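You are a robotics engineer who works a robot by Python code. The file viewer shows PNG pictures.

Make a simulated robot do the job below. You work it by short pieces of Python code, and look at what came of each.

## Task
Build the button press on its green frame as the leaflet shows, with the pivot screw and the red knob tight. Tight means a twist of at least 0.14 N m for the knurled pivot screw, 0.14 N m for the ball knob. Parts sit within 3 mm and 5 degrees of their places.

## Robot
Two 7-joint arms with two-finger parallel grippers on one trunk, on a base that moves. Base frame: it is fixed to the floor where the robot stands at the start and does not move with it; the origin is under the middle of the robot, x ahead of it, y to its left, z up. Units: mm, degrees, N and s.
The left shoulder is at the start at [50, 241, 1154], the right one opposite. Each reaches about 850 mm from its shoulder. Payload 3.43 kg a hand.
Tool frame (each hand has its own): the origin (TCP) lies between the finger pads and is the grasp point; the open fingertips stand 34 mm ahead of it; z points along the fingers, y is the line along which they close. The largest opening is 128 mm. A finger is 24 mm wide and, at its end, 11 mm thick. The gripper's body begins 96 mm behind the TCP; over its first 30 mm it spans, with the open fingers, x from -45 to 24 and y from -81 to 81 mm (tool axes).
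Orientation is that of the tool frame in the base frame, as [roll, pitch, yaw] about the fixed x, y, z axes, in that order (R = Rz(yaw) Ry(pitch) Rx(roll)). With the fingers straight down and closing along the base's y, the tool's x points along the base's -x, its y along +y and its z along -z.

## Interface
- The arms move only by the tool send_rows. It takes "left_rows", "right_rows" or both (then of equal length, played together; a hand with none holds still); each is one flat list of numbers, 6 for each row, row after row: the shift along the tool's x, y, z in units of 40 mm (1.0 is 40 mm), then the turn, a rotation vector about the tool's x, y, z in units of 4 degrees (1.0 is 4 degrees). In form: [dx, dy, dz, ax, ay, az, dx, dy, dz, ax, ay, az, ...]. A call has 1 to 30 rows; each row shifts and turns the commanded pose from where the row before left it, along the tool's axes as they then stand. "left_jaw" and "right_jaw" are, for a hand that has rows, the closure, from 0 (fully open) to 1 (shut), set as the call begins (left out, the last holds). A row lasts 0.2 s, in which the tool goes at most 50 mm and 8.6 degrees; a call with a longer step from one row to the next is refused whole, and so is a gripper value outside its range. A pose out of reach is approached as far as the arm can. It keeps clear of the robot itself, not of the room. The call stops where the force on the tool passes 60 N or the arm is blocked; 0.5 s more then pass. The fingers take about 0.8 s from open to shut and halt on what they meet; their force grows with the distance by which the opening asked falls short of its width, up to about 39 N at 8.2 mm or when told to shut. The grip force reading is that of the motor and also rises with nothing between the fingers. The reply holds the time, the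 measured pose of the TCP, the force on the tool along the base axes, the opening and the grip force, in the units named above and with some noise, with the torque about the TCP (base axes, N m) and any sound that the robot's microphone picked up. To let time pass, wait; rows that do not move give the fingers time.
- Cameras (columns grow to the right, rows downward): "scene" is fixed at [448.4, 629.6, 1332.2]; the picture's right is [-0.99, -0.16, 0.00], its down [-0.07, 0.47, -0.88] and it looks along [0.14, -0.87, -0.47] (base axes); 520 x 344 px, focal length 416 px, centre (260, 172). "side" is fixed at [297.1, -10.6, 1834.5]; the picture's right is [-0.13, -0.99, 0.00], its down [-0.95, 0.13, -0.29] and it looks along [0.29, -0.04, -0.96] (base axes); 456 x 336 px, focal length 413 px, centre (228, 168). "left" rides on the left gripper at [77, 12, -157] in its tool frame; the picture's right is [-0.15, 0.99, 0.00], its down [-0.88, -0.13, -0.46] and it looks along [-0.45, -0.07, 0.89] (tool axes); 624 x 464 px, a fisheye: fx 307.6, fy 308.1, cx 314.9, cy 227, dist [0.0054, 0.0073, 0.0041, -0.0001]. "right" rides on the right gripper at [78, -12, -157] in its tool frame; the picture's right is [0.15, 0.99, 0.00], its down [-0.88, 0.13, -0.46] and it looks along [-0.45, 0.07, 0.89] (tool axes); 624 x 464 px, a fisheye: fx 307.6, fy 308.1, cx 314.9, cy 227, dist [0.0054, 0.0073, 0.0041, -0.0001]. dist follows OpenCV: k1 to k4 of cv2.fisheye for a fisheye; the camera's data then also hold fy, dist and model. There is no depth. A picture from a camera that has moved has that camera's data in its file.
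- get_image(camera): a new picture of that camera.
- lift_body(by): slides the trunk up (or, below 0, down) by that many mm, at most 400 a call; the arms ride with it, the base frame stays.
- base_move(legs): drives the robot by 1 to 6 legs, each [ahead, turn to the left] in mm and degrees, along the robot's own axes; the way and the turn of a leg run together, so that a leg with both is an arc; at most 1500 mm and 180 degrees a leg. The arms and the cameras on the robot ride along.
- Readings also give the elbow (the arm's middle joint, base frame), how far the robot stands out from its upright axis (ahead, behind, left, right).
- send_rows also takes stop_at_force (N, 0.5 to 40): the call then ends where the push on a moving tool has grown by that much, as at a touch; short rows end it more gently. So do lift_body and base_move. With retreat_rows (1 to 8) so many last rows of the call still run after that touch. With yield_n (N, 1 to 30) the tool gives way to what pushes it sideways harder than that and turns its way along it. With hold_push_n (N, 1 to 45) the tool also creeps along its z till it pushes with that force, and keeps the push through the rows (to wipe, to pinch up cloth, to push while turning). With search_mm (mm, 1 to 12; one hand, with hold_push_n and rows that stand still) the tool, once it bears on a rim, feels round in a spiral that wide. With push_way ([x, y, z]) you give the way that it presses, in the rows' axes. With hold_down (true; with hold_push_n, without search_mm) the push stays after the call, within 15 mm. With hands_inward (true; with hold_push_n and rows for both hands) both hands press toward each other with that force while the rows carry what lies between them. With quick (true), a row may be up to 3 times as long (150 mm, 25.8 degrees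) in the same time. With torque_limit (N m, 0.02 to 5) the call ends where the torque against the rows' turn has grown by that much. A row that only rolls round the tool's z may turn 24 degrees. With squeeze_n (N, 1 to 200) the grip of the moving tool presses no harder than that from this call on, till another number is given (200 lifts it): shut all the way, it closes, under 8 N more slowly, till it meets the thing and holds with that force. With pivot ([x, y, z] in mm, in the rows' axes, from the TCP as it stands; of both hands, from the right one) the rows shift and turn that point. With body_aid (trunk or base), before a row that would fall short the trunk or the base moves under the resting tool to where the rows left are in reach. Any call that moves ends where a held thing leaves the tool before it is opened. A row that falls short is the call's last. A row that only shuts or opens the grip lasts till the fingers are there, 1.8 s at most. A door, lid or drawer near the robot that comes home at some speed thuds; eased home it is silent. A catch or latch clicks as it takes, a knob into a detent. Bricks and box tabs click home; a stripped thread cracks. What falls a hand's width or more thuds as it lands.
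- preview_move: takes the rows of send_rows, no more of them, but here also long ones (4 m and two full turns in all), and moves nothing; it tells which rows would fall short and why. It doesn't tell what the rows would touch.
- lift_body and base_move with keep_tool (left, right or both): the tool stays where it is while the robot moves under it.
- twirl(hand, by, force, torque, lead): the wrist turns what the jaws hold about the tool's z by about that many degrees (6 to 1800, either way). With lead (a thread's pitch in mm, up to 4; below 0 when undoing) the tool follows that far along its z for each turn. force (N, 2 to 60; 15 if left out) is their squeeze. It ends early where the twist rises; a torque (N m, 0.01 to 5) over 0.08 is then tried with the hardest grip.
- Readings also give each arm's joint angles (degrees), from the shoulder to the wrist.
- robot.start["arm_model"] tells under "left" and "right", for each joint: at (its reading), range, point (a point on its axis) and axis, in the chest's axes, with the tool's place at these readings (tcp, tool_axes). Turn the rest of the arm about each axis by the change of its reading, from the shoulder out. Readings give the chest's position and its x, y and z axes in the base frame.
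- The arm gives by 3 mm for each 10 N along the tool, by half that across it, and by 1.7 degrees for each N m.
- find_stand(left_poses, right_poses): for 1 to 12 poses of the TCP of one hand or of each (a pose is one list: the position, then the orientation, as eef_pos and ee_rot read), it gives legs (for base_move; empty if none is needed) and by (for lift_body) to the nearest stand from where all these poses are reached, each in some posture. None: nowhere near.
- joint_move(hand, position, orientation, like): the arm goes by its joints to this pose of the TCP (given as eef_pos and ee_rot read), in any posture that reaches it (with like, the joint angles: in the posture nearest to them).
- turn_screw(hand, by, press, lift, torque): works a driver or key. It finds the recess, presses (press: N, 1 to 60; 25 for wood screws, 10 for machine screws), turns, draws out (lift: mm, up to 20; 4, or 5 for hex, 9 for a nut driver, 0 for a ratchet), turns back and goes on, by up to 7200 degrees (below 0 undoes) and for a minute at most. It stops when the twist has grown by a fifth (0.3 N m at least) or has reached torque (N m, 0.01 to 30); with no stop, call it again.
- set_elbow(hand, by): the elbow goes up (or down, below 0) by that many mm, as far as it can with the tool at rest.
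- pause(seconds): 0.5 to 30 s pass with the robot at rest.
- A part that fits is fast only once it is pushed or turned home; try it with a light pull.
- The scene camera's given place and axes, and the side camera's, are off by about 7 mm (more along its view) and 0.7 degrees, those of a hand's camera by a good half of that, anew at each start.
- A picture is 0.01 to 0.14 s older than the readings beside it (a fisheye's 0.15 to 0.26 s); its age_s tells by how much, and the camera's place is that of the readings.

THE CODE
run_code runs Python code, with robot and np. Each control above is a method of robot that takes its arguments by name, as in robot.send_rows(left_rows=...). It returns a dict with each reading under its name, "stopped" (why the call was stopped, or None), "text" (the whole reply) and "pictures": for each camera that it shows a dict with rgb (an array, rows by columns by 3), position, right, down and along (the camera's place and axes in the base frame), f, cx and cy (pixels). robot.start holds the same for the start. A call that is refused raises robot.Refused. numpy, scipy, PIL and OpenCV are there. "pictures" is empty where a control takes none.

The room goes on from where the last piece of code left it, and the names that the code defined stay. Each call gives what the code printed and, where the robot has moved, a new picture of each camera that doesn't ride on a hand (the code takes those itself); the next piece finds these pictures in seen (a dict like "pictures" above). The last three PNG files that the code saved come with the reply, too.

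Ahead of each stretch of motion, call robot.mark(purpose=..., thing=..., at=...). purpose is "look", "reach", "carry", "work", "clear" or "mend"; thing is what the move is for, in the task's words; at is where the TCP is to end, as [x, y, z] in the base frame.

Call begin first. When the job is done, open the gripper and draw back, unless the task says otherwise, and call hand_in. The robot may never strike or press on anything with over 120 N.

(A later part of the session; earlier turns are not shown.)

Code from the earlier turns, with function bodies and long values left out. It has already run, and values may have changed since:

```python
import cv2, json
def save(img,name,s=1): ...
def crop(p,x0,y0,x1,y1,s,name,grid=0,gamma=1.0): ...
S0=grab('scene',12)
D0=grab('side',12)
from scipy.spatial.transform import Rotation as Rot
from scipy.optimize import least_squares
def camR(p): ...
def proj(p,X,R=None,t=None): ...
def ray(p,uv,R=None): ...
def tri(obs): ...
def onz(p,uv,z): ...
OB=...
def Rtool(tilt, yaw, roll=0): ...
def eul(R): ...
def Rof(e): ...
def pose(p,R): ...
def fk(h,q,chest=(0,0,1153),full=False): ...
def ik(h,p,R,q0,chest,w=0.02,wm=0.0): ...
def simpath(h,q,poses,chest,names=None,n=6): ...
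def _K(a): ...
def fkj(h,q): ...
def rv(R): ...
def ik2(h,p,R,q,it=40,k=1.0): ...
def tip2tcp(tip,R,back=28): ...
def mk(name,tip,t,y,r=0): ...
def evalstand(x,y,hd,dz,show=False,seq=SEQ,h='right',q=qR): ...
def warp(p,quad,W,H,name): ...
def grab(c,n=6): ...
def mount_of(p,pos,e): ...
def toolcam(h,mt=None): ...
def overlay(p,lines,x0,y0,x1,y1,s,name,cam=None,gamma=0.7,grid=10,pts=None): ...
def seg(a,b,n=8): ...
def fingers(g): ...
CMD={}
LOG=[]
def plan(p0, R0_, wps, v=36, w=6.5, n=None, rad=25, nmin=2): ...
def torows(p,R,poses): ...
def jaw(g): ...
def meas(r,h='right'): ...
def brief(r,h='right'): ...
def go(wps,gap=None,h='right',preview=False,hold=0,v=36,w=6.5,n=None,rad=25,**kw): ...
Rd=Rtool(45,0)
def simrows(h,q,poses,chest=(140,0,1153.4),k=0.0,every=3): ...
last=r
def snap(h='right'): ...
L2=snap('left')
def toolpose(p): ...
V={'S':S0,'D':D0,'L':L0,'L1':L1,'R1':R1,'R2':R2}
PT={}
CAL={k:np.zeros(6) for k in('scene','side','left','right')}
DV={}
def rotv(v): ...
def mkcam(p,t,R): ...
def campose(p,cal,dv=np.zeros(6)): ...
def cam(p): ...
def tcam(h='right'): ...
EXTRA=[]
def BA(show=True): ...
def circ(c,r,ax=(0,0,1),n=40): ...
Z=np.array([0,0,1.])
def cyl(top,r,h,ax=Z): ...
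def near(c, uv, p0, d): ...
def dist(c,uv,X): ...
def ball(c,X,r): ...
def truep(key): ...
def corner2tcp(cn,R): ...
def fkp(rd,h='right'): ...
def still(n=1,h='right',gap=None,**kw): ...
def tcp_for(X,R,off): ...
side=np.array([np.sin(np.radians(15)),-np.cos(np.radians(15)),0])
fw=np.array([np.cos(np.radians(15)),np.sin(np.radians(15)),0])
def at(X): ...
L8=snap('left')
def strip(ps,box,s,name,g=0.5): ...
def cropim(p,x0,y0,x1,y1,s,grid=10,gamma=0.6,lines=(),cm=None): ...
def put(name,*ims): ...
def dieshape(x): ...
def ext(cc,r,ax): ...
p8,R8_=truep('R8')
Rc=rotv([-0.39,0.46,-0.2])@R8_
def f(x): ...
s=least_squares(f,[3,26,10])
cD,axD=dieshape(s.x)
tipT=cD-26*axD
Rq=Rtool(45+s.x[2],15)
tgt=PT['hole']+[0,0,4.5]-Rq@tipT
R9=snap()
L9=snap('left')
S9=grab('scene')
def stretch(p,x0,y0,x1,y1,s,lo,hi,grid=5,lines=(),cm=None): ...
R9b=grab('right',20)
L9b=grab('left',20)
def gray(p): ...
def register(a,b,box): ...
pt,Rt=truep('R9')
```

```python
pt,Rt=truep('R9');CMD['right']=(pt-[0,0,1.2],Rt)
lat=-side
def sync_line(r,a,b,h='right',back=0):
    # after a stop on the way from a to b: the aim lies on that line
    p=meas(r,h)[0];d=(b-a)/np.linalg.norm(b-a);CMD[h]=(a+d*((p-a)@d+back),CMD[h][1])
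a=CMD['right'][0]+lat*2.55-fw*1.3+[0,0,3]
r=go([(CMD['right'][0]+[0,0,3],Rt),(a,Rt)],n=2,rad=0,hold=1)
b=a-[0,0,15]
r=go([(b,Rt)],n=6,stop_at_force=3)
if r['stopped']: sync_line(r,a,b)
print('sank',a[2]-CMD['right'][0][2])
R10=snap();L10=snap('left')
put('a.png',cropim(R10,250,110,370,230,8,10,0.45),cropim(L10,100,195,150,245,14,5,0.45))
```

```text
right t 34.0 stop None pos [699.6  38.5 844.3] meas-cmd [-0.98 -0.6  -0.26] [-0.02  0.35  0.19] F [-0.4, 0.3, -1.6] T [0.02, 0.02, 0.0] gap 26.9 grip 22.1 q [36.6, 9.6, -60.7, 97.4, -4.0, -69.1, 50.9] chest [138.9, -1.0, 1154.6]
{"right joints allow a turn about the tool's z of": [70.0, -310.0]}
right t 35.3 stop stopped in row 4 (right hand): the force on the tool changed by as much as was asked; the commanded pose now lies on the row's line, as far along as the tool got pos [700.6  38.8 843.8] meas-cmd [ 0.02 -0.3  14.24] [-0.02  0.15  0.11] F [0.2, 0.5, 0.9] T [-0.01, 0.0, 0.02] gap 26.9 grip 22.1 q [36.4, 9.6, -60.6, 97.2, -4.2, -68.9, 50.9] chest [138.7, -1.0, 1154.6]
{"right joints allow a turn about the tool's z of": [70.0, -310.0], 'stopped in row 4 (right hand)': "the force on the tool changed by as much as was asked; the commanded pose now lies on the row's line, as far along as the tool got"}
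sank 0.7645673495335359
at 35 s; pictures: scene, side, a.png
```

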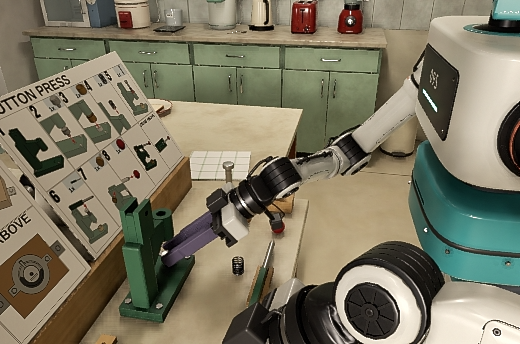

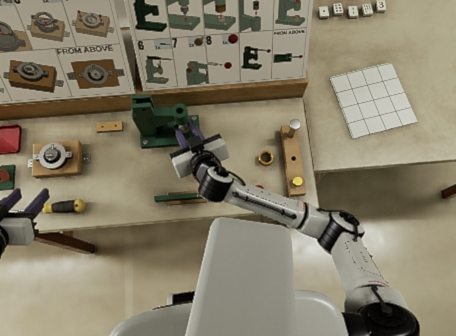

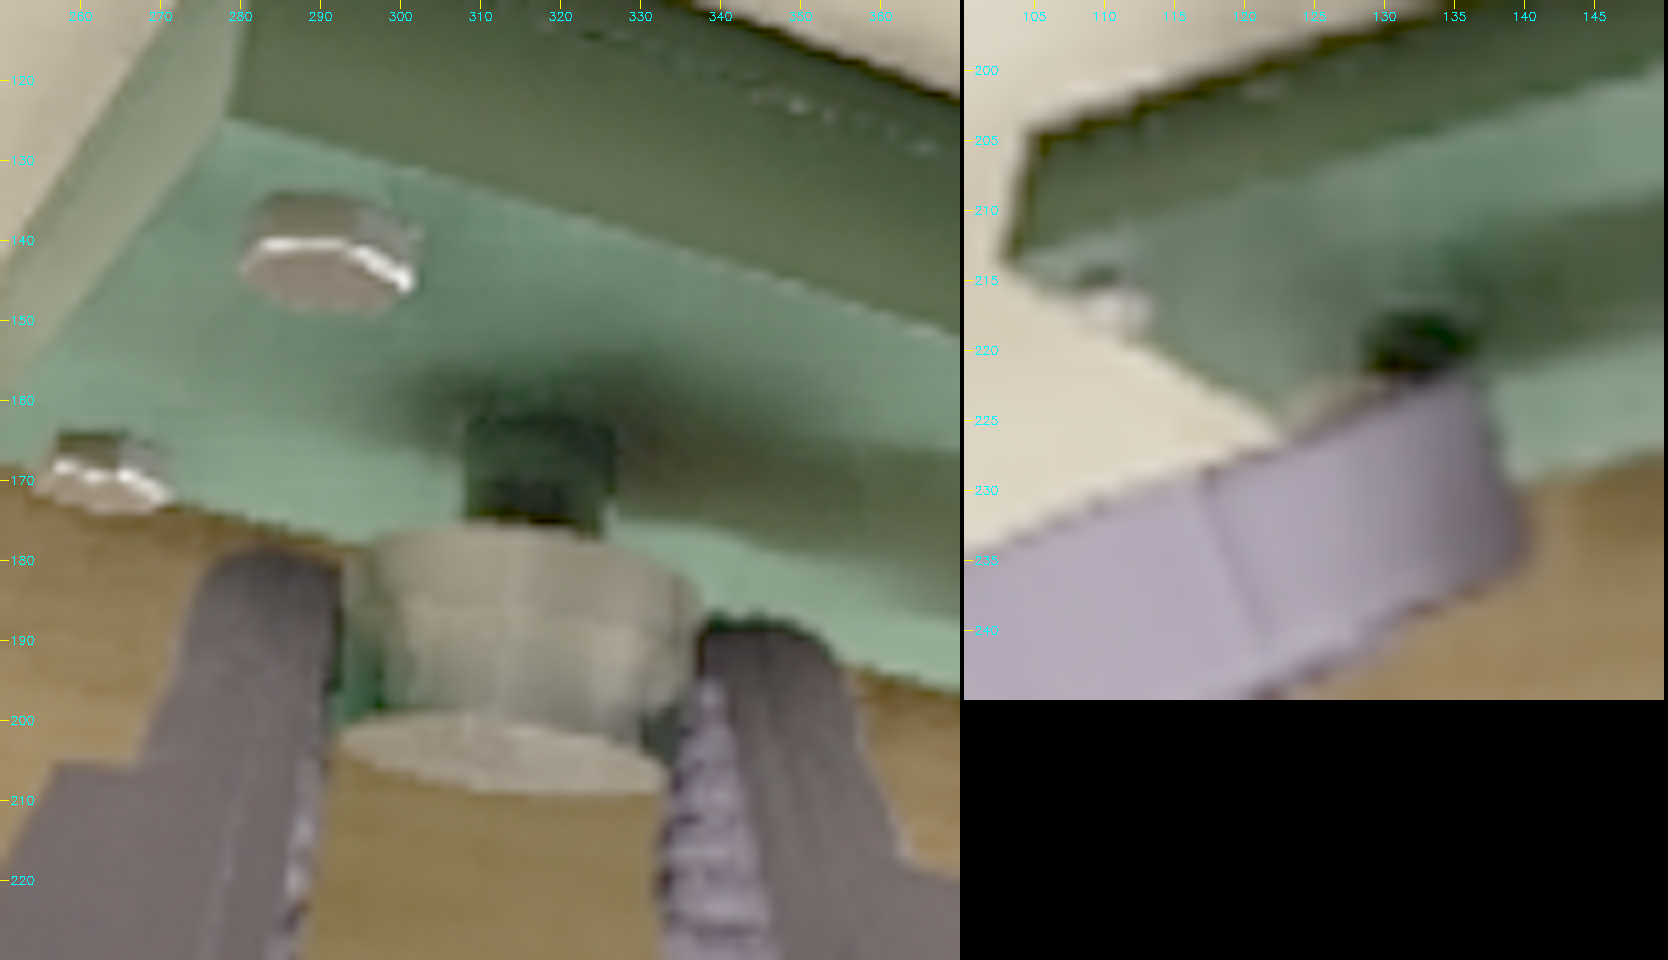

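```python
L10b=grab('left',20);R10b=grab('right',20)
np.set_printoptions(precision=0,linewidth=200)
print(gray(L10b)[215:226,126:140])
np.set_printoptions(precision=2)
print(register(L9b,L10b,(98,195,125,218)),'finger',register(L9b,L10b,(100,226,145,250)))
print('bolt',register(R9b,R10b,(272,118,312,153)),'die',register(R9b,R10b,(294,170,336,214)))
R10['wc']=0;V['R10']=R10;OB['R10']=dict(bNR=(290.6,144.4),bFR=(262.6,170.2),cNR=(278.3,124.7));BA(False)
pt,Rt=truep('R10');e=pt+Rt@tipT-PT['hole'];print(e,e@fw,e@lat,proj(cam(R10),PT['hole']),proj(tcam(),tipT))
put('a.png',stretch(R10b,298,148,342,185,20,0,70),stretch(L10b,120,208,145,232,28,0,90))
```

```text
[[31. 30. 31. 32. 30. 25. 22. 22. 19. 14. 13. 11. 14. 15.]
 [31. 29. 29. 32. 33. 30. 27. 24. 22. 17. 15. 12. 13. 16.]
 [32. 31. 29. 21. 14. 10.  8.  7.  9. 15. 15. 12. 13. 16.]
 [33. 31. 21. 14.  7.  4.  2.  1.  3.  6.  9. 11. 14. 16.]
 [33. 32. 16.  9.  6.  4.  2.  3.  2.  2.  6. 13. 16. 17.]
 [34. 33. 16.  5.  1.  2.  2.  3.  4.  6. 12. 20. 22. 24.]
 [37. 35. 18.  7.  2.  3.  2.  4. 10. 18. 23. 29. 34. 39.]
 [50. 47. 37. 34. 17. 17. 13. 20. 29. 33. 28. 34. 56. 63.]
 [52. 43. 30. 30. 27. 36. 41. 44. 46. 44. 40. 46. 64. 68.]
 [46. 39. 42. 48. 51. 57. 59. 57. 53. 49. 43. 45. 62. 71.]
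 [52. 54. 67. 72. 73. 70. 65. 59. 53. 49. 42. 38. 54. 72.]]
[-0.11  0.26] finger [-0.21 -0.29]
bolt [-5.29  0.21] die [-0.04  0.03]
[-2.89 -0.59  1.15] -2.944073034818056 0.17315396198271113 [[317.02 164.39]] [[317.61 164.62]]
at 35 s; pictures: a.png
```

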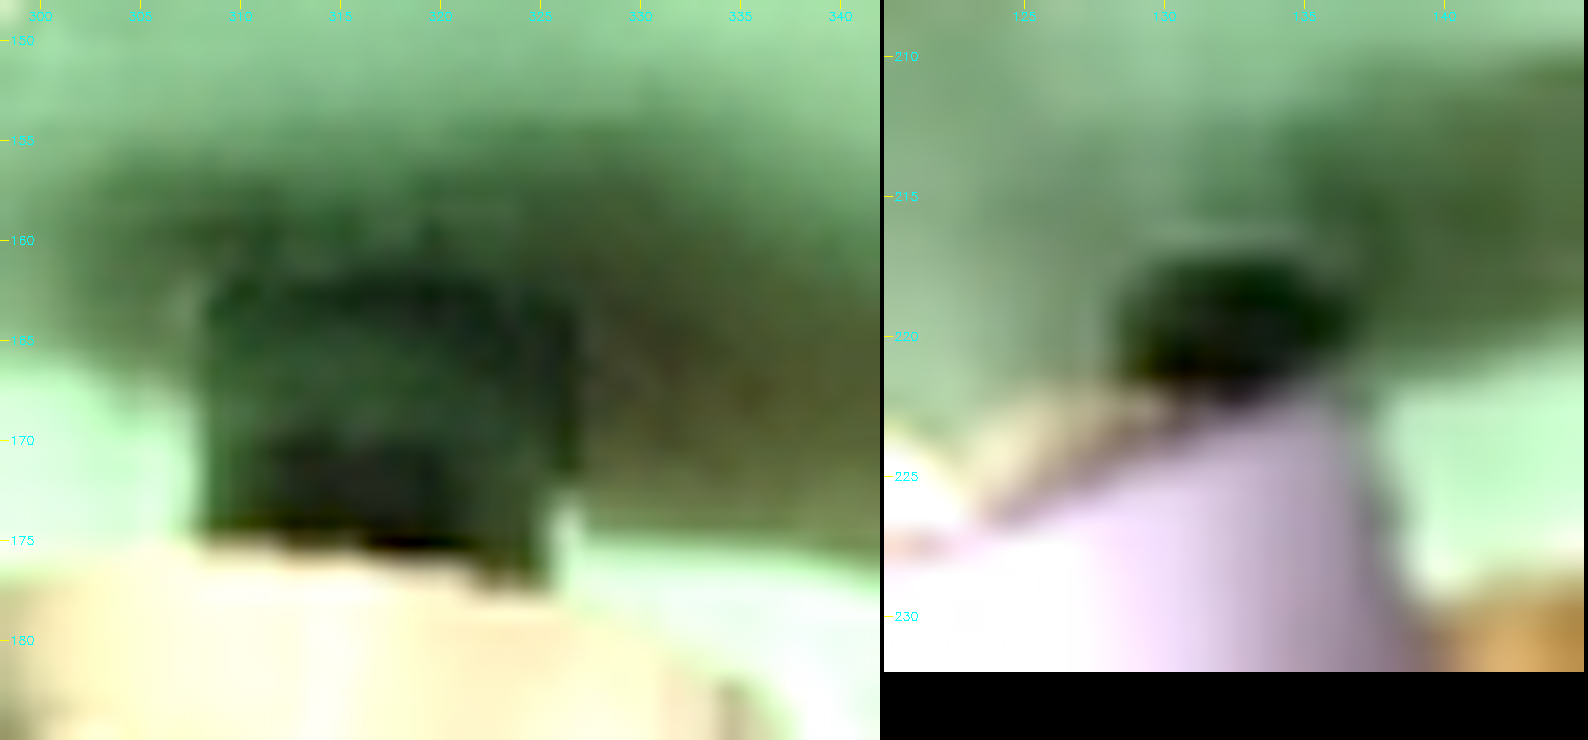

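```python
Rq=CMD['right'][1];p0=CMD['right'][0]
a=p0+fw*2.7-lat*0.3+[0,0,2]
r=go([(p0+[0,0,2],Rq),(a,Rq)],n=2,rad=0,hold=1)
b=a-[0,0,16]
r=go([(b,Rq)],n=6,stop_at_force=4)
if r['stopped']: sync_line(r,a,b)
print('sank',a[2]-CMD['right'][0][2])
R11=snap();L11=snap('left')
put('a.png',cropim(R11,250,110,370,230,8,10,0.45),cropim(L11,100,195,150,245,14,5,0.45))
```

```text
right t 35.9 stop None pos [702.5  39.6 844.1] meas-cmd [-0.76  0.09 -1.7 ] [-0.08  0.34  0.11] F [0.1, 0.4, -0.9] T [-0.02, 0.0, 0.01] gap 26.9 grip 22.3 q [36.8, 9.4, -60.4, 96.8, -3.8, -68.9, 50.6] chest [138.9, -1.0, 1154.6]
{"right joints allow a turn about the tool's z of": [70.0, -310.0]}
right t 37.4 stop None pos [703.6  40.  830.1] meas-cmd [0.34 0.49 0.3 ] [-0.05  0.03  0.13] F [-0.8, -0.7, 1.3] T [0.0, -0.03, -0.01] gap 26.9 grip 21.9 q [35.6, 9.3, -60.8, 95.1, -5.4, -66.6, 51.4] chest [138.7, -1.0, 1154.7]
{"right joints allow a turn about the tool's z of": [70.0, -310.0]}
sank 16.0
at 37 s; pictures: scene, side, a.png
```

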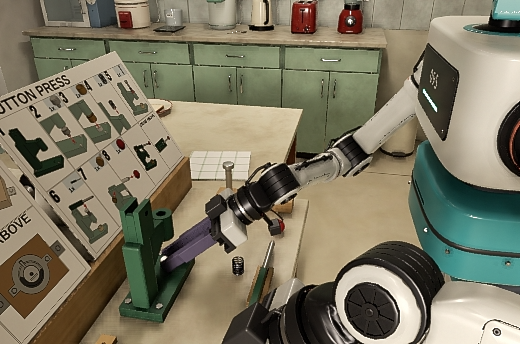

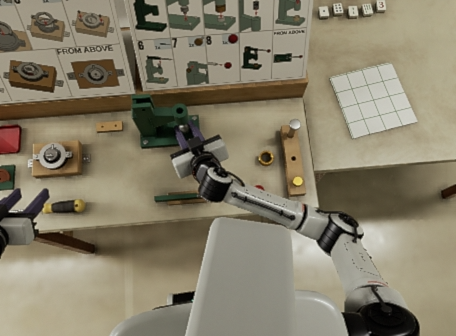

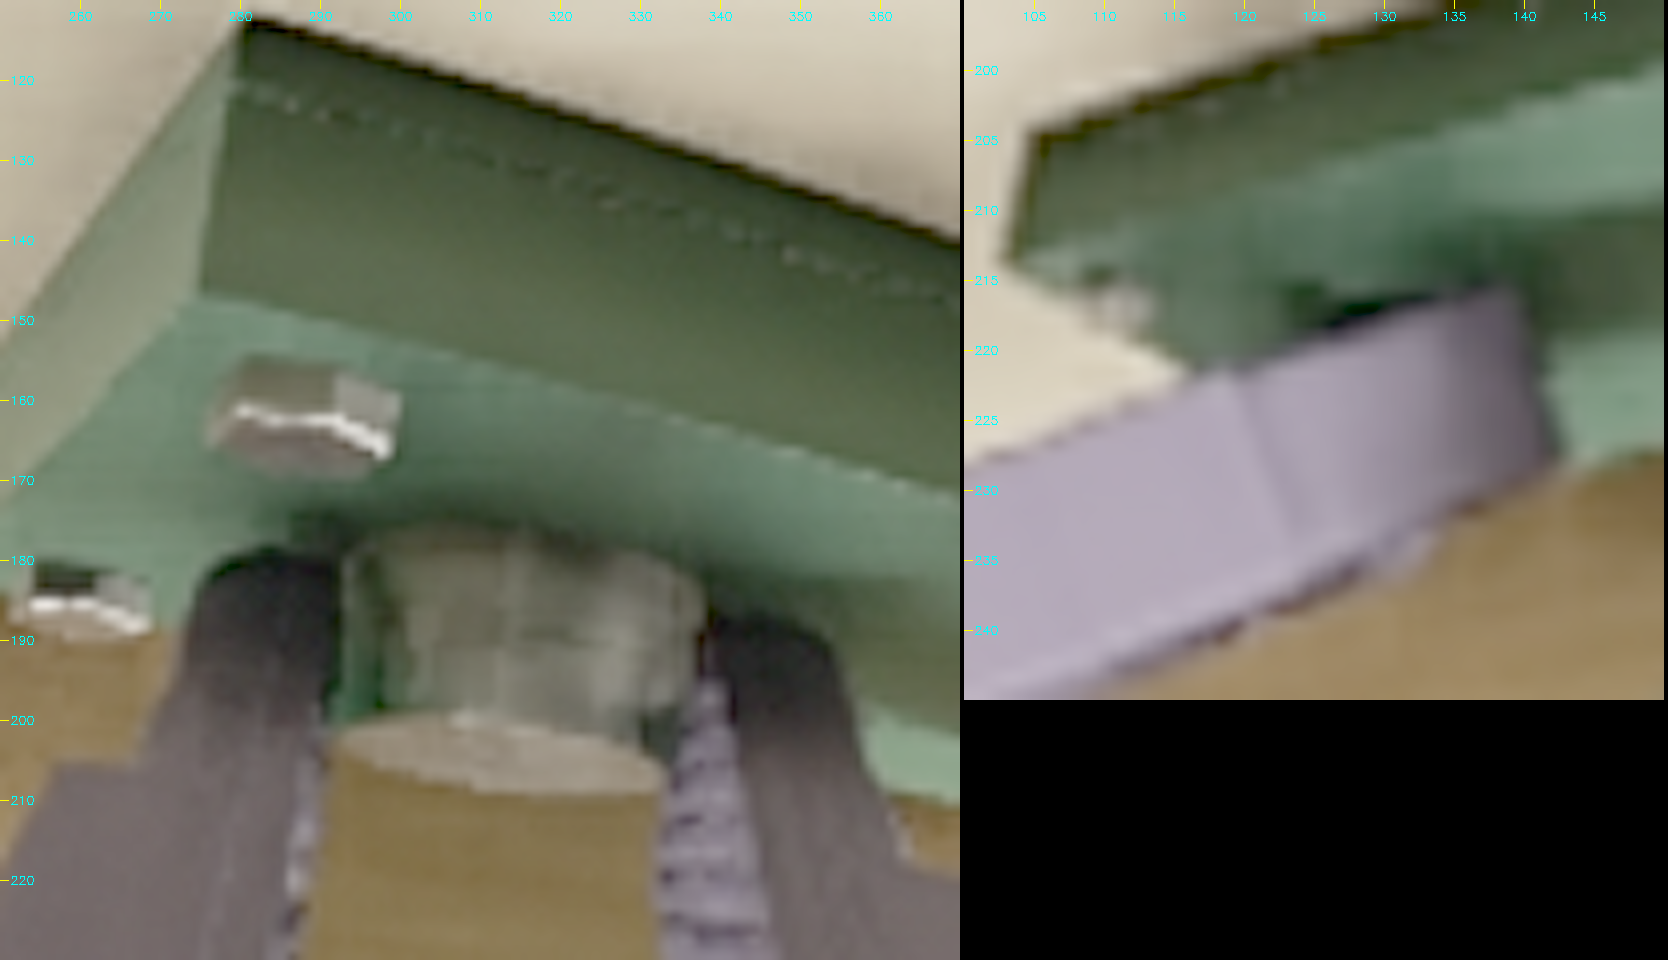

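```python
R11['wc']=0;V['R11']=R11;OB['R11']=dict(bNR=(287.5,165.6),bFR=(260,186.8),cNR=(274.7,146.8));BA(False)
for k in V:
    if k.startswith('R') and 'right_joint angles' in V[k]['rd']:
        rd=V[k]['rd'];pf,Rf=fk('right',rd['right_joint angles'],np.array(rd['chest position']));pt,Rt=truep(k)
        print(k,'fk-true',pf-pt,np.degrees(Rot.from_matrix(Rf@Rt.T).as_rotvec()),'rd-true',meas(rd)[0]-pt,'cmd-true',V[k]['cmd'][0]-pt)
pt,Rt=truep('R11');print('die top - hole',pt+Rt@cD-PT['hole'],'tip',pt+Rt@tipT-PT['hole'],PT['hole'],PT['sleeve'],PT['die'])
Rs=Rtool(50,5)
gS=corner2tcp(PT['sleeve']+[0,0,-20+3.0],Rs);p0=CMD['right'][0];Rq=CMD['right'][1]
wps=[(p0-fw*30+[0,0,22],Rq),(p0-fw*55+[0,-40,42],Rtool(53,12)),(gS+[-4,25,52],Rtool(50,6)),(gS+[-3,0,34],Rs)]
print(go(wps,preview=True,v=30))
robot.mark(purpose='clear',thing='lower die',at=[float(x) for x in wps[0][0]])
r=still(1,gap=52)
robot.mark(purpose='reach',thing='brass sleeve',at=[float(x) for x in gS])
r=go(wps,v=30,hold=2,rad=20)
R12=snap();c=cam(R12)
put('a.png',cropim(R12,240,80,400,230,6,10,0.6,cyl(PT['sleeve'],18.5,20)+[circ(PT['sleeve'],14.3)],c),cropim(R12,430,170,580,330,5,10,0.6,cyl(PT['hole']+14.3*Z,13.7,14.3),c))
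put('b.png',cropim(grab('scene'),145,225,205,285,14,5,0.6),cropim(snap('left'),100,195,150,245,14,5,0.45))
```

```text
R2 fk-true [-0.09 -0.45 -0.71] [-0.03  0.03 -0.01] rd-true [0.38 0.46 0.19] cmd-true [-0.52  0.56  0.09]
R4 fk-true [ 0.18  0.31 -1.42] [ 0.15 -0.06  0.07] rd-true [-0.37 -0.13  0.49] cmd-true [ 0.08  0.27 -0.69]
R5 fk-true [ 0.31 -1.07 -1.3 ] [-0.07 -0.09  0.2 ] rd-true [-0.51 -0.63 -1.33] cmd-true [-0.05 -0.56 -0.82]
R6 fk-true [-0.53 -1.01  0.44] [-0.03  0.    0.12] rd-true [ 1.02 -0.14 -0.06] cmd-true [-0.93 -0.37 -1.08]
R8 fk-true [-0.69 -0.41  0.29] [ 0.07 -0.04  0.07] rd-true [-0.87  0.66 -0.25] cmd-true [-1.6   0.49  2.45]
R7 fk-true [-0.68 -0.82 -0.55] [0.03 0.11 0.14] rd-true [0.14 0.38 0.34] cmd-true [ -0.01   0.56 -15.07]
R9 fk-true [-0.79 -1.83 -0.4 ] [-0.05  0.04  0.07] rd-true [ 1.35 -2.21  1.25] cmd-true [0.36 2.95 2.86]
R10 fk-true [-0.96 -1.18 -0.24] [-0.05  0.06  0.08] rd-true [ 0.26 -0.24  0.65] cmd-true [0.23 0.06 0.65]
R11 fk-true [-0.8  -0.75  0.64] [-0.01  0.    0.12] rd-true [0.38 0.43 0.07] cmd-true [ 0.04 -0.07 -0.23]
die top - hole [ 0.31  0.1  14.04] tip [  0.2   -0.03 -11.96] [722.75  45.16 800.39] [ 613.83 -159.47  801.23] [ 599.14 -227.69  823.97]
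every row is in reach
right t 38.2 stop None pos [702.4  39.2 830. ] meas-cmd [-0.86 -0.31  0.2 ] [-0.02 -0.06  0.13] F [0.2, -2.0, 2.5] T [0.01, 0.01, -0.01] gap 51.7 grip 0.1 q [35.5, 9.5, -60.9, 95.2, -5.6, -66.5, 51.6] chest [138.6, -1.1, 1154.7]
{"right joints allow a turn about the tool's z of": [70.0, -310.0]}
right t 40.9 stop None pos [ 591.7 -161.5  847.7] meas-cmd [-0.87 -0.43 -1.58] [-0.27  0.18  0.09] F [-0.1, -0.4, 0.5] T [-0.02, 0.05, 0.02] gap 51.6 grip 0.0 q [18.1, 41.2, -49.2, 133.5, 0.1, -80.3, 57.1] chest [140.5, -0.3, 1152.9]
{"right joints allow a turn about the tool's z of": [130.0, -300.0]}
at 41 s; pictures: scene, side, a.png, b.png
```

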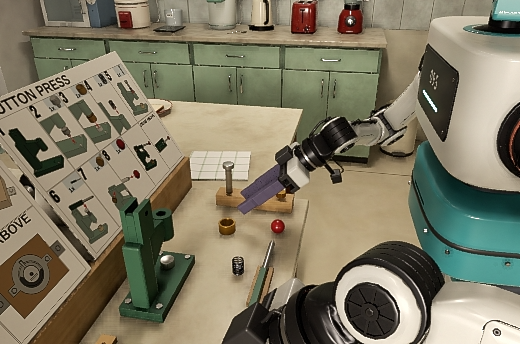

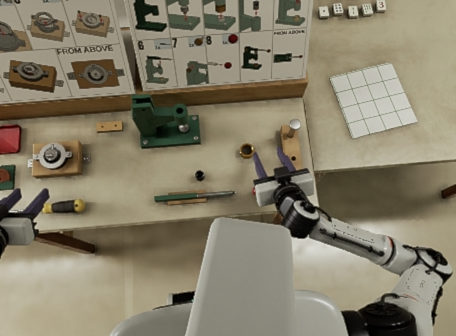

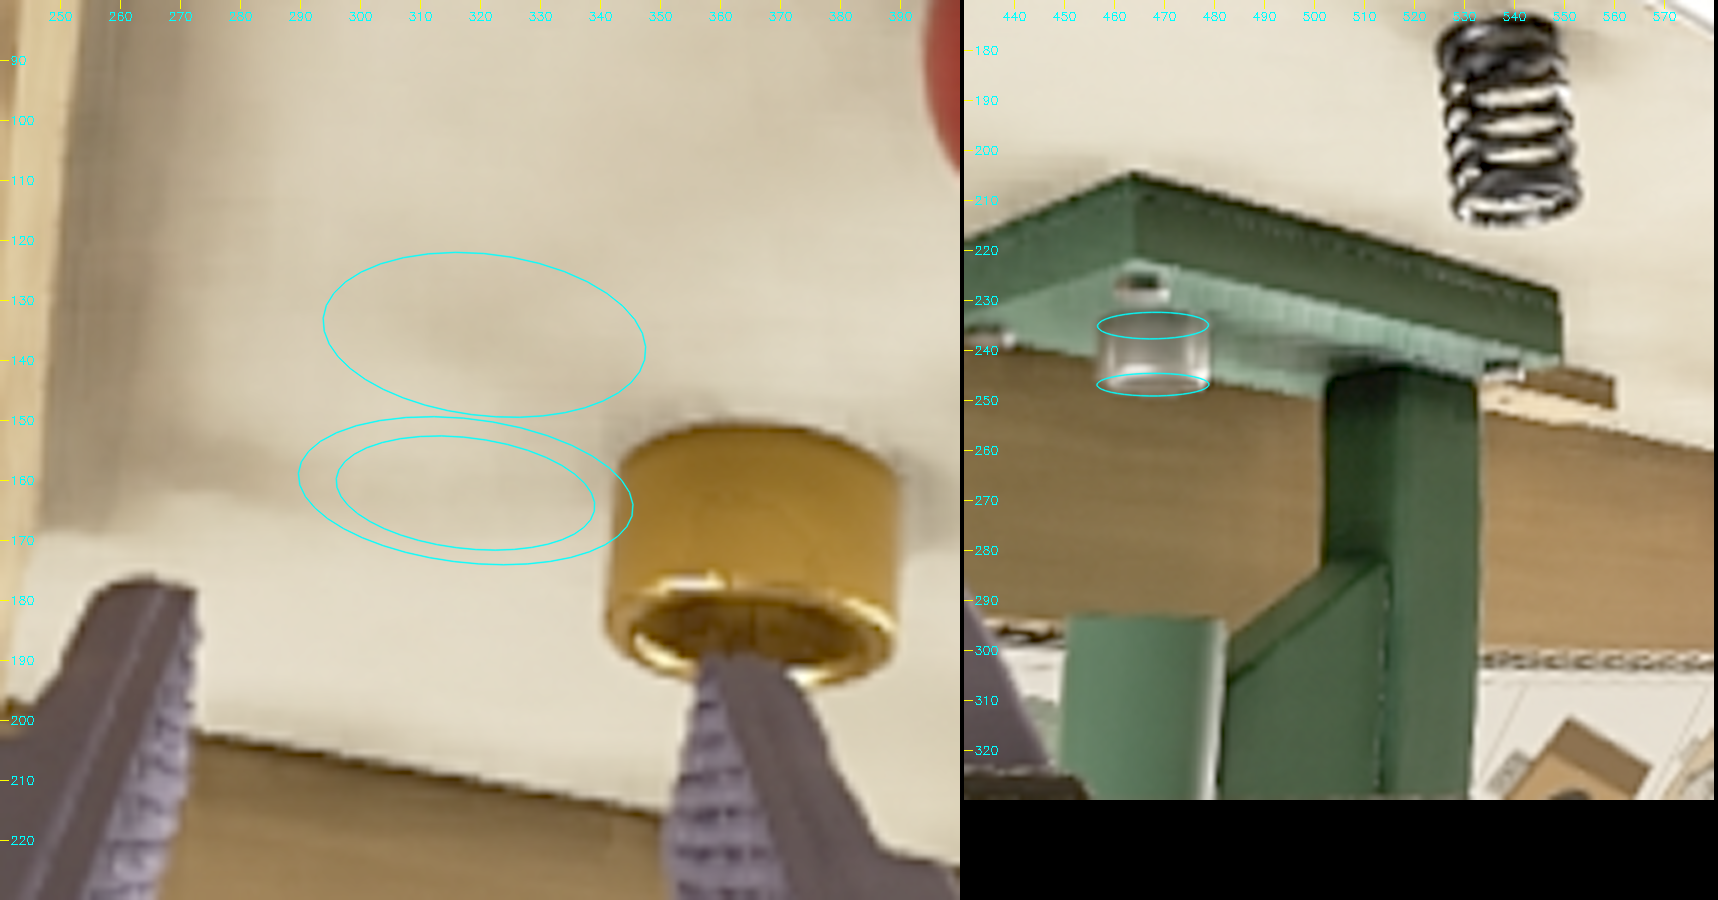

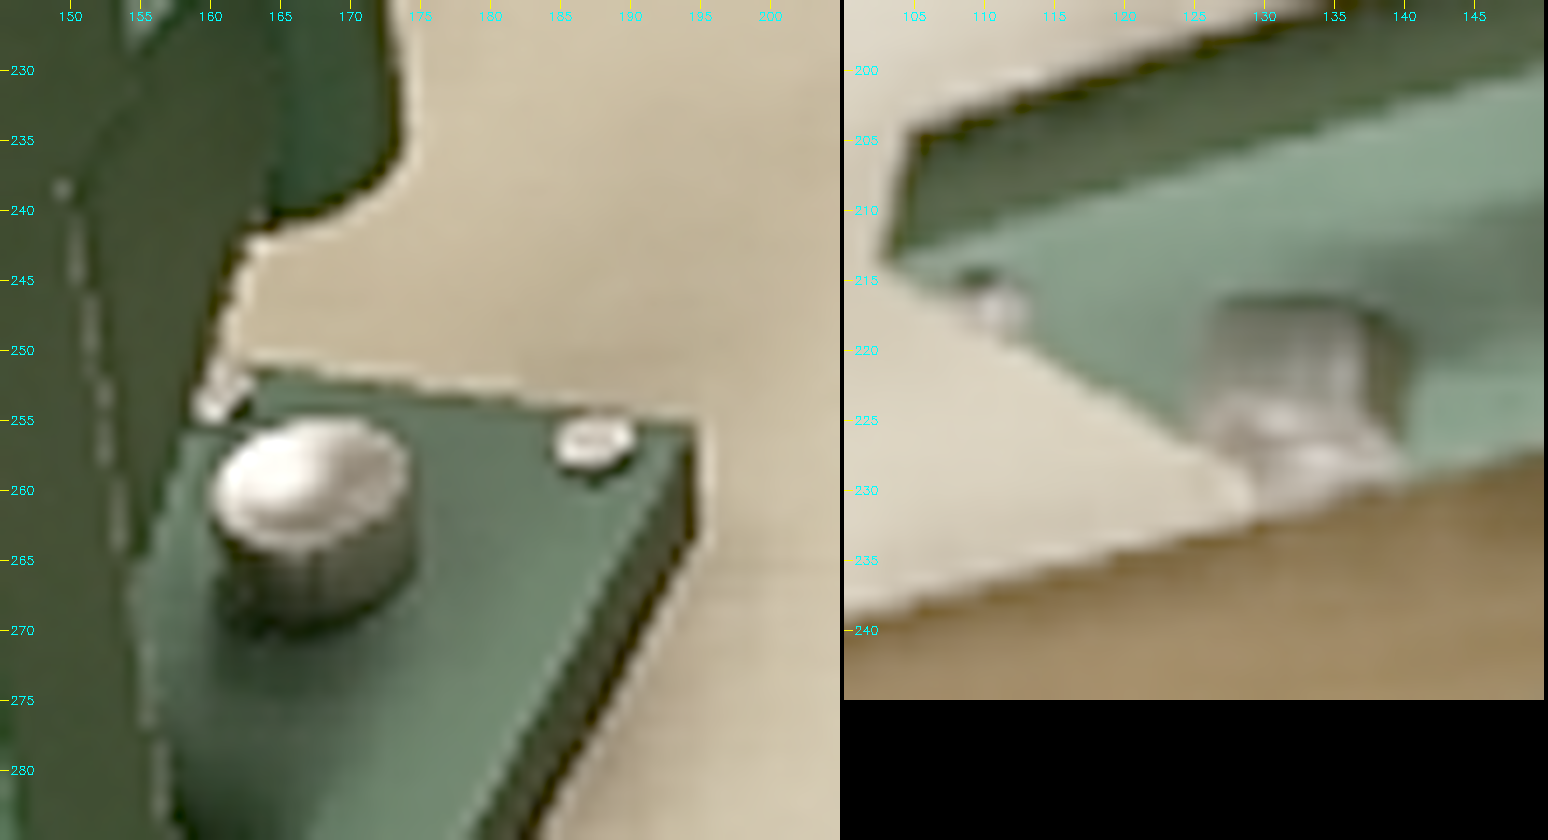

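```python
S12=grab('scene',10);D12=grab('side',10)
put('a.png',cropim(S12,205,205,250,245,14,5,0.7),cropim(D12,228,132,268,172,14,5,0.7))
d1=np.abs(S12['rgb'].astype(int)-S0['rgb']).max(2);d2=np.abs(D12['rgb'].astype(int)-D0['rgb']).max(2)
put('b.png',cropim({'rgb':np.dstack([np.clip(d1*3,0,255)]*3)},100,140,330,344,4,20,1),cropim({'rgb':np.dstack([np.clip(d2*3,0,255)]*3)},110,80,330,230,4,20,1))
put('c.png',cropim(R12,330,140,400,205,10,5,0.6),cropim(R12,380,50,600,260,4,10,0.6))
print(last['text'][-500:])
```

```text
ce: [0.0, -0.05, -0.24]
right_ft_torque: [-0.02, 0.05, 0.02]
right_finger_gap: 51.6
right_grip_force: 0.0
right_joint angles: [18.1, 41.2, -49.2, 133.5, 0.1, -80.3, 57.1]
right_elbow: [277.7, -433.3, 927.0]
right joints allow a turn about the tool's z of: [130.0, -300.0]
trunk travel left (down, up): [-325.0, 76.0]
robot x, y, heading: [141.0, -2.2, -0.2]
stands out: [488.0, 280.0, 606.0, 505.0]
chest position: [140.5, -0.3, 1152.9]
chest axes: [[1.0, 0.0, 0.0], [0.0, 1.0, 0.0], [0.0, 0.0, 1.0]]
at 41 s; pictures: a.png, b.png, c.png
```

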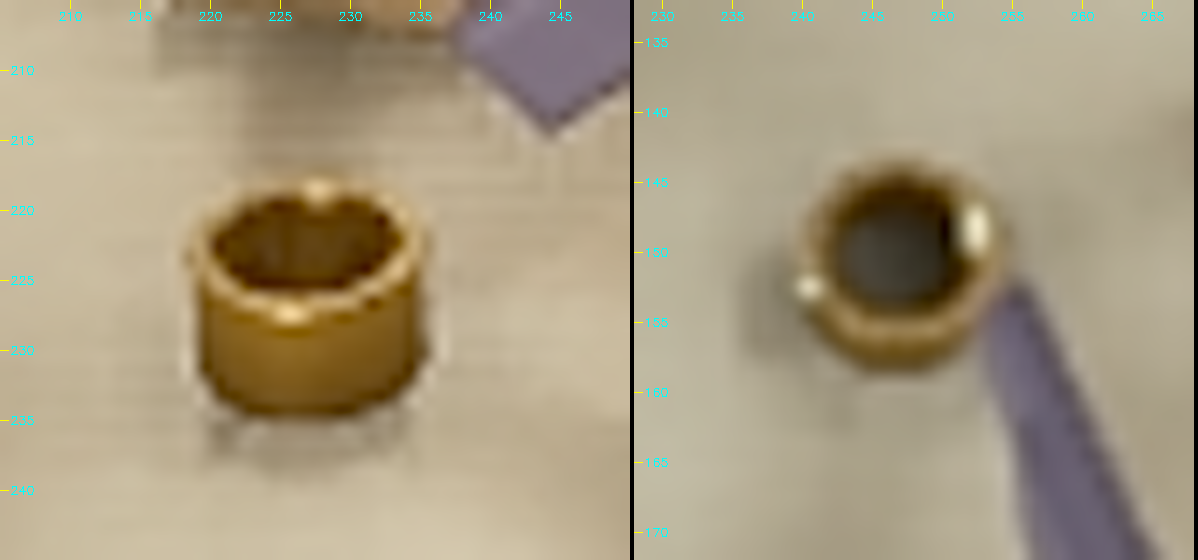

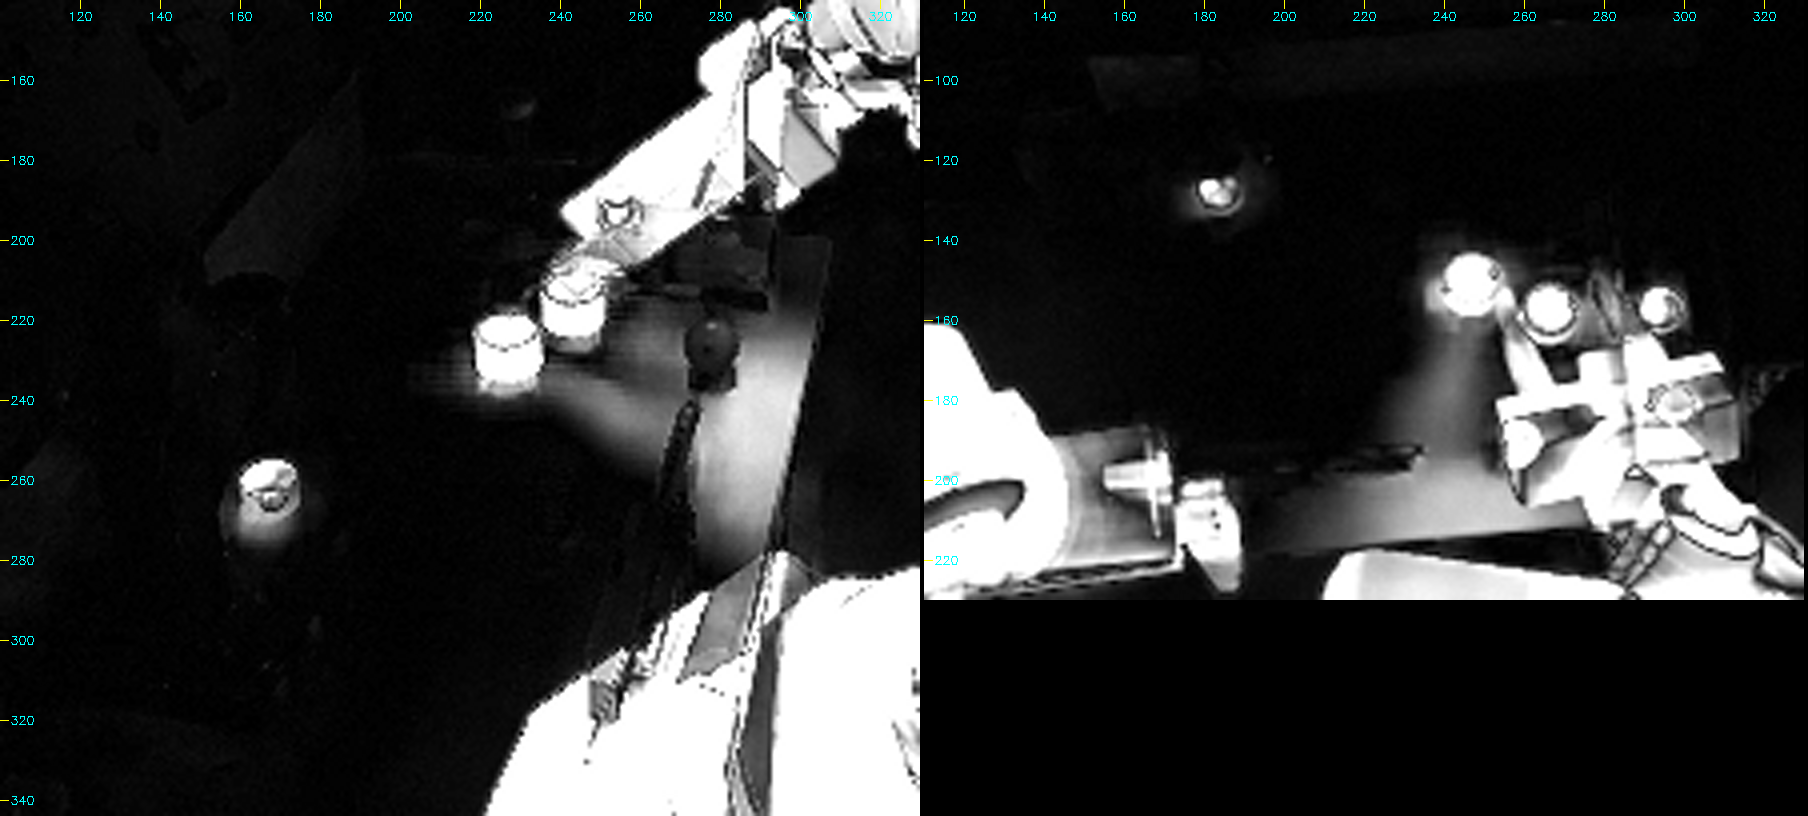

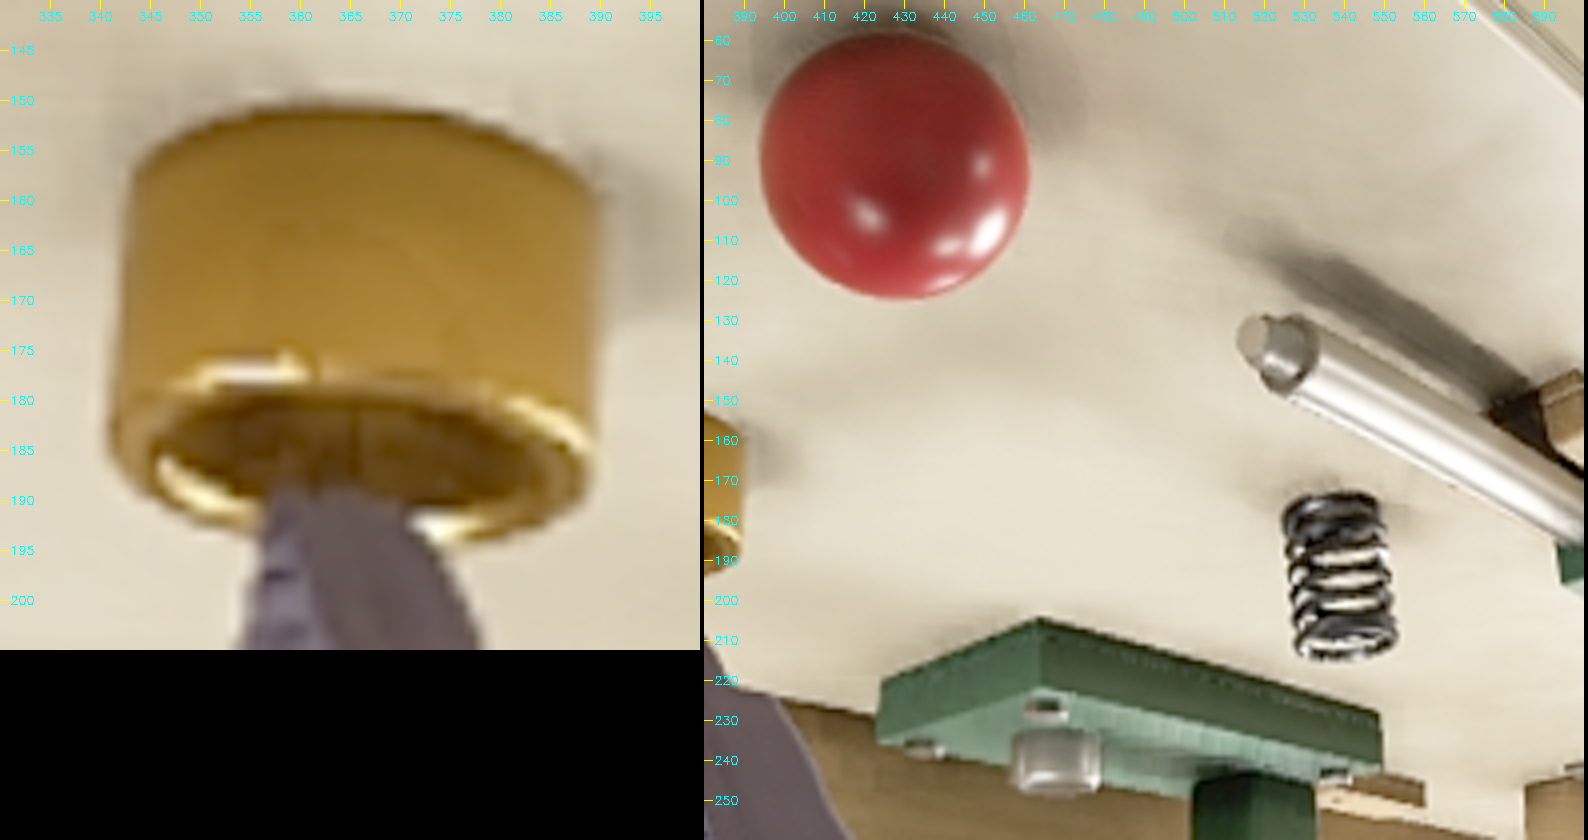

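```python
V['R12']=R12;OB['R12']=dict(sleeve2=(365,185.5),ball=(427.5,91.4),spring=(540.3,210.5),bNR=(465.5,228.6),bFR=(435,238.3),bNL=(537.8,245.3),cNR=(464,221.7),cNL=(549.6,242.7),tip=(518,135.2),die2=(467.6,247))
OB['S'].update(sleeve2=(226.9,222.4),die2=(167.2,259.4));OB['D'].update(sleeve2=(247.1,149.9))
EXTRA.append(lambda pt:np.r_[(pt['die2']-pt['hole']-[0,0,14.2])/0.3,(pt['sleeve2'][2]-pt['sleeve'][2])/0.2])
BA(False);print({k:PT[k] for k in('sleeve2','hole','spring','ball','ram','screw')},CAL['right'],truep('R12')[0]-CMD['right'][0])
off=truep('R12')[0]-CMD['right'][0]
Rs=Rtool(50,8);gS=corner2tcp(PT['sleeve2']+[0,0,-20+3.0],Rs)-off*0.7
robot.mark(purpose='reach',thing='brass sleeve',at=[float(x) for x in gS])
r=go([(gS+[-5,-1,33],Rs),(gS,Rs)],v=20,hold=2,rad=12)
R13=snap();c=cam(R13)
put('a.png',cropim(R13,250,120,380,240,8,10,0.6,cyl(PT['sleeve2'],18.5,20)+[circ(PT['sleeve2'],14.3)],c),cropim(R13,400,170,580,330,4,10,0.6,cyl(PT['die2'],13.7,14.3)+cyl(PT['spring'],11,30),c))
```

```text
{'sleeve2': array([ 642.88, -115.73,  799.94]), 'hole': array([723.02,  45.24, 800.35]), 'spring': array([589.97,  20.57, 809.75]), 'ball': array([ 529.33, -124.68,  794.3 ]), 'ram': array([ 663.34, -231.15,  887.59]), 'screw': array([ 534.39, -224.24,  823.77])} [-3.36  1.67  7.23 -0.09  0.02  0.36] [-0.57  0.23 -0.25]
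right t 42.8 stop None pos [ 624.3 -117.8  814.5] meas-cmd [-0.82  0.64  0.34] [-0.22  0.17  0.07] F [0.5, 0.6, 0.2] T [0.02, 0.0, 0.01] gap 51.6 grip 0.2 q [21.4, 33.5, -53.7, 121.5, -2.2, -73.9, 55.1] chest [140.4, -0.0, 1154.7]
{"right joints allow a turn about the tool's z of": [110.0, -300.0]}
at 43 s; pictures: scene, side, a.png
```

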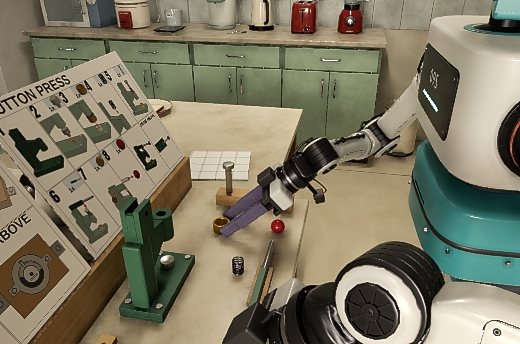

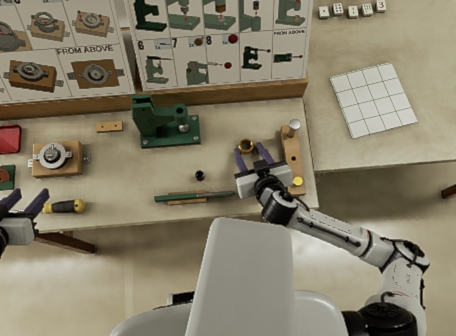

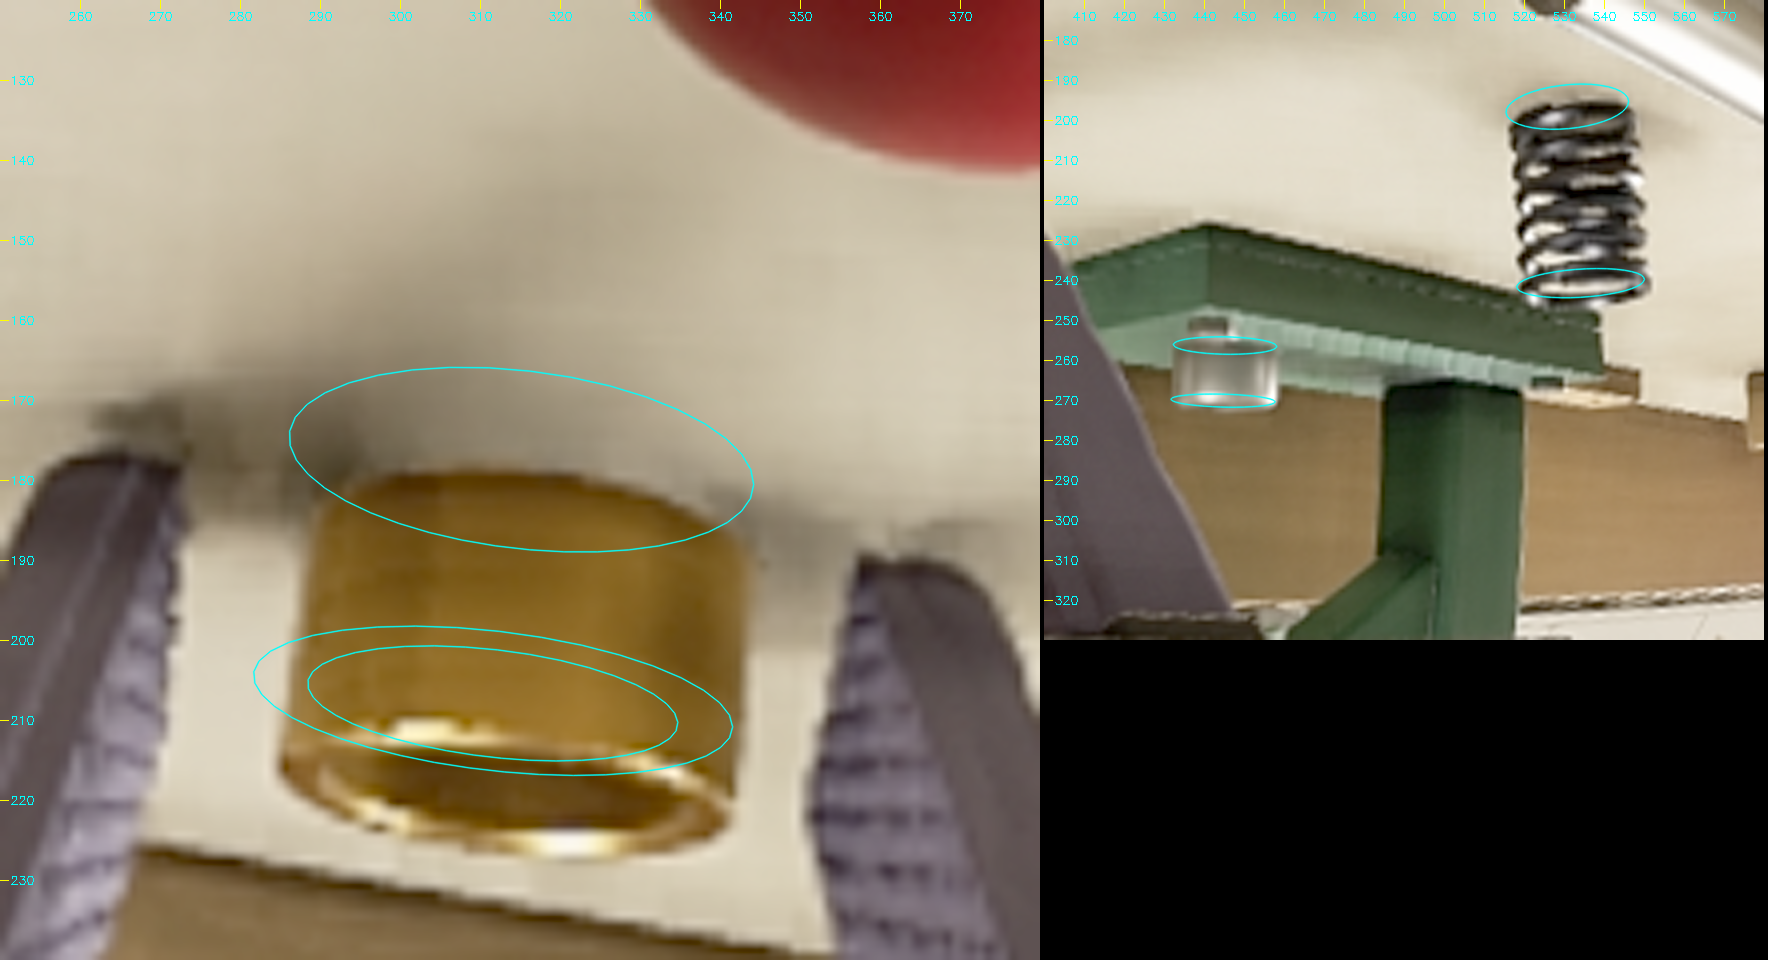

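```python
S13=grab('scene',10);D13=grab('side',10);R13b=grab('right',6);L13=snap('left')
print(robot.get_image(camera='scene')['text'],register(R13,R13b,(280,172,350,232)))
put('a.png',cropim(S13,200,205,245,245,14,5,0.7),cropim(D13,228,128,268,168,14,5,0.7))
put('b.png',cropim(R13b,275,168,355,235,10,5,0.6),cropim(R13b,320,50,560,200,4,10,0.6))
put('c.png',cropim(L13,0,170,90,250,10,10,0.6),cropim(L2,0,170,90,250,10,10,0.6))
```

```text
taken [-0.  0.]
at 43 s; pictures: a.png, b.png, c.png
```

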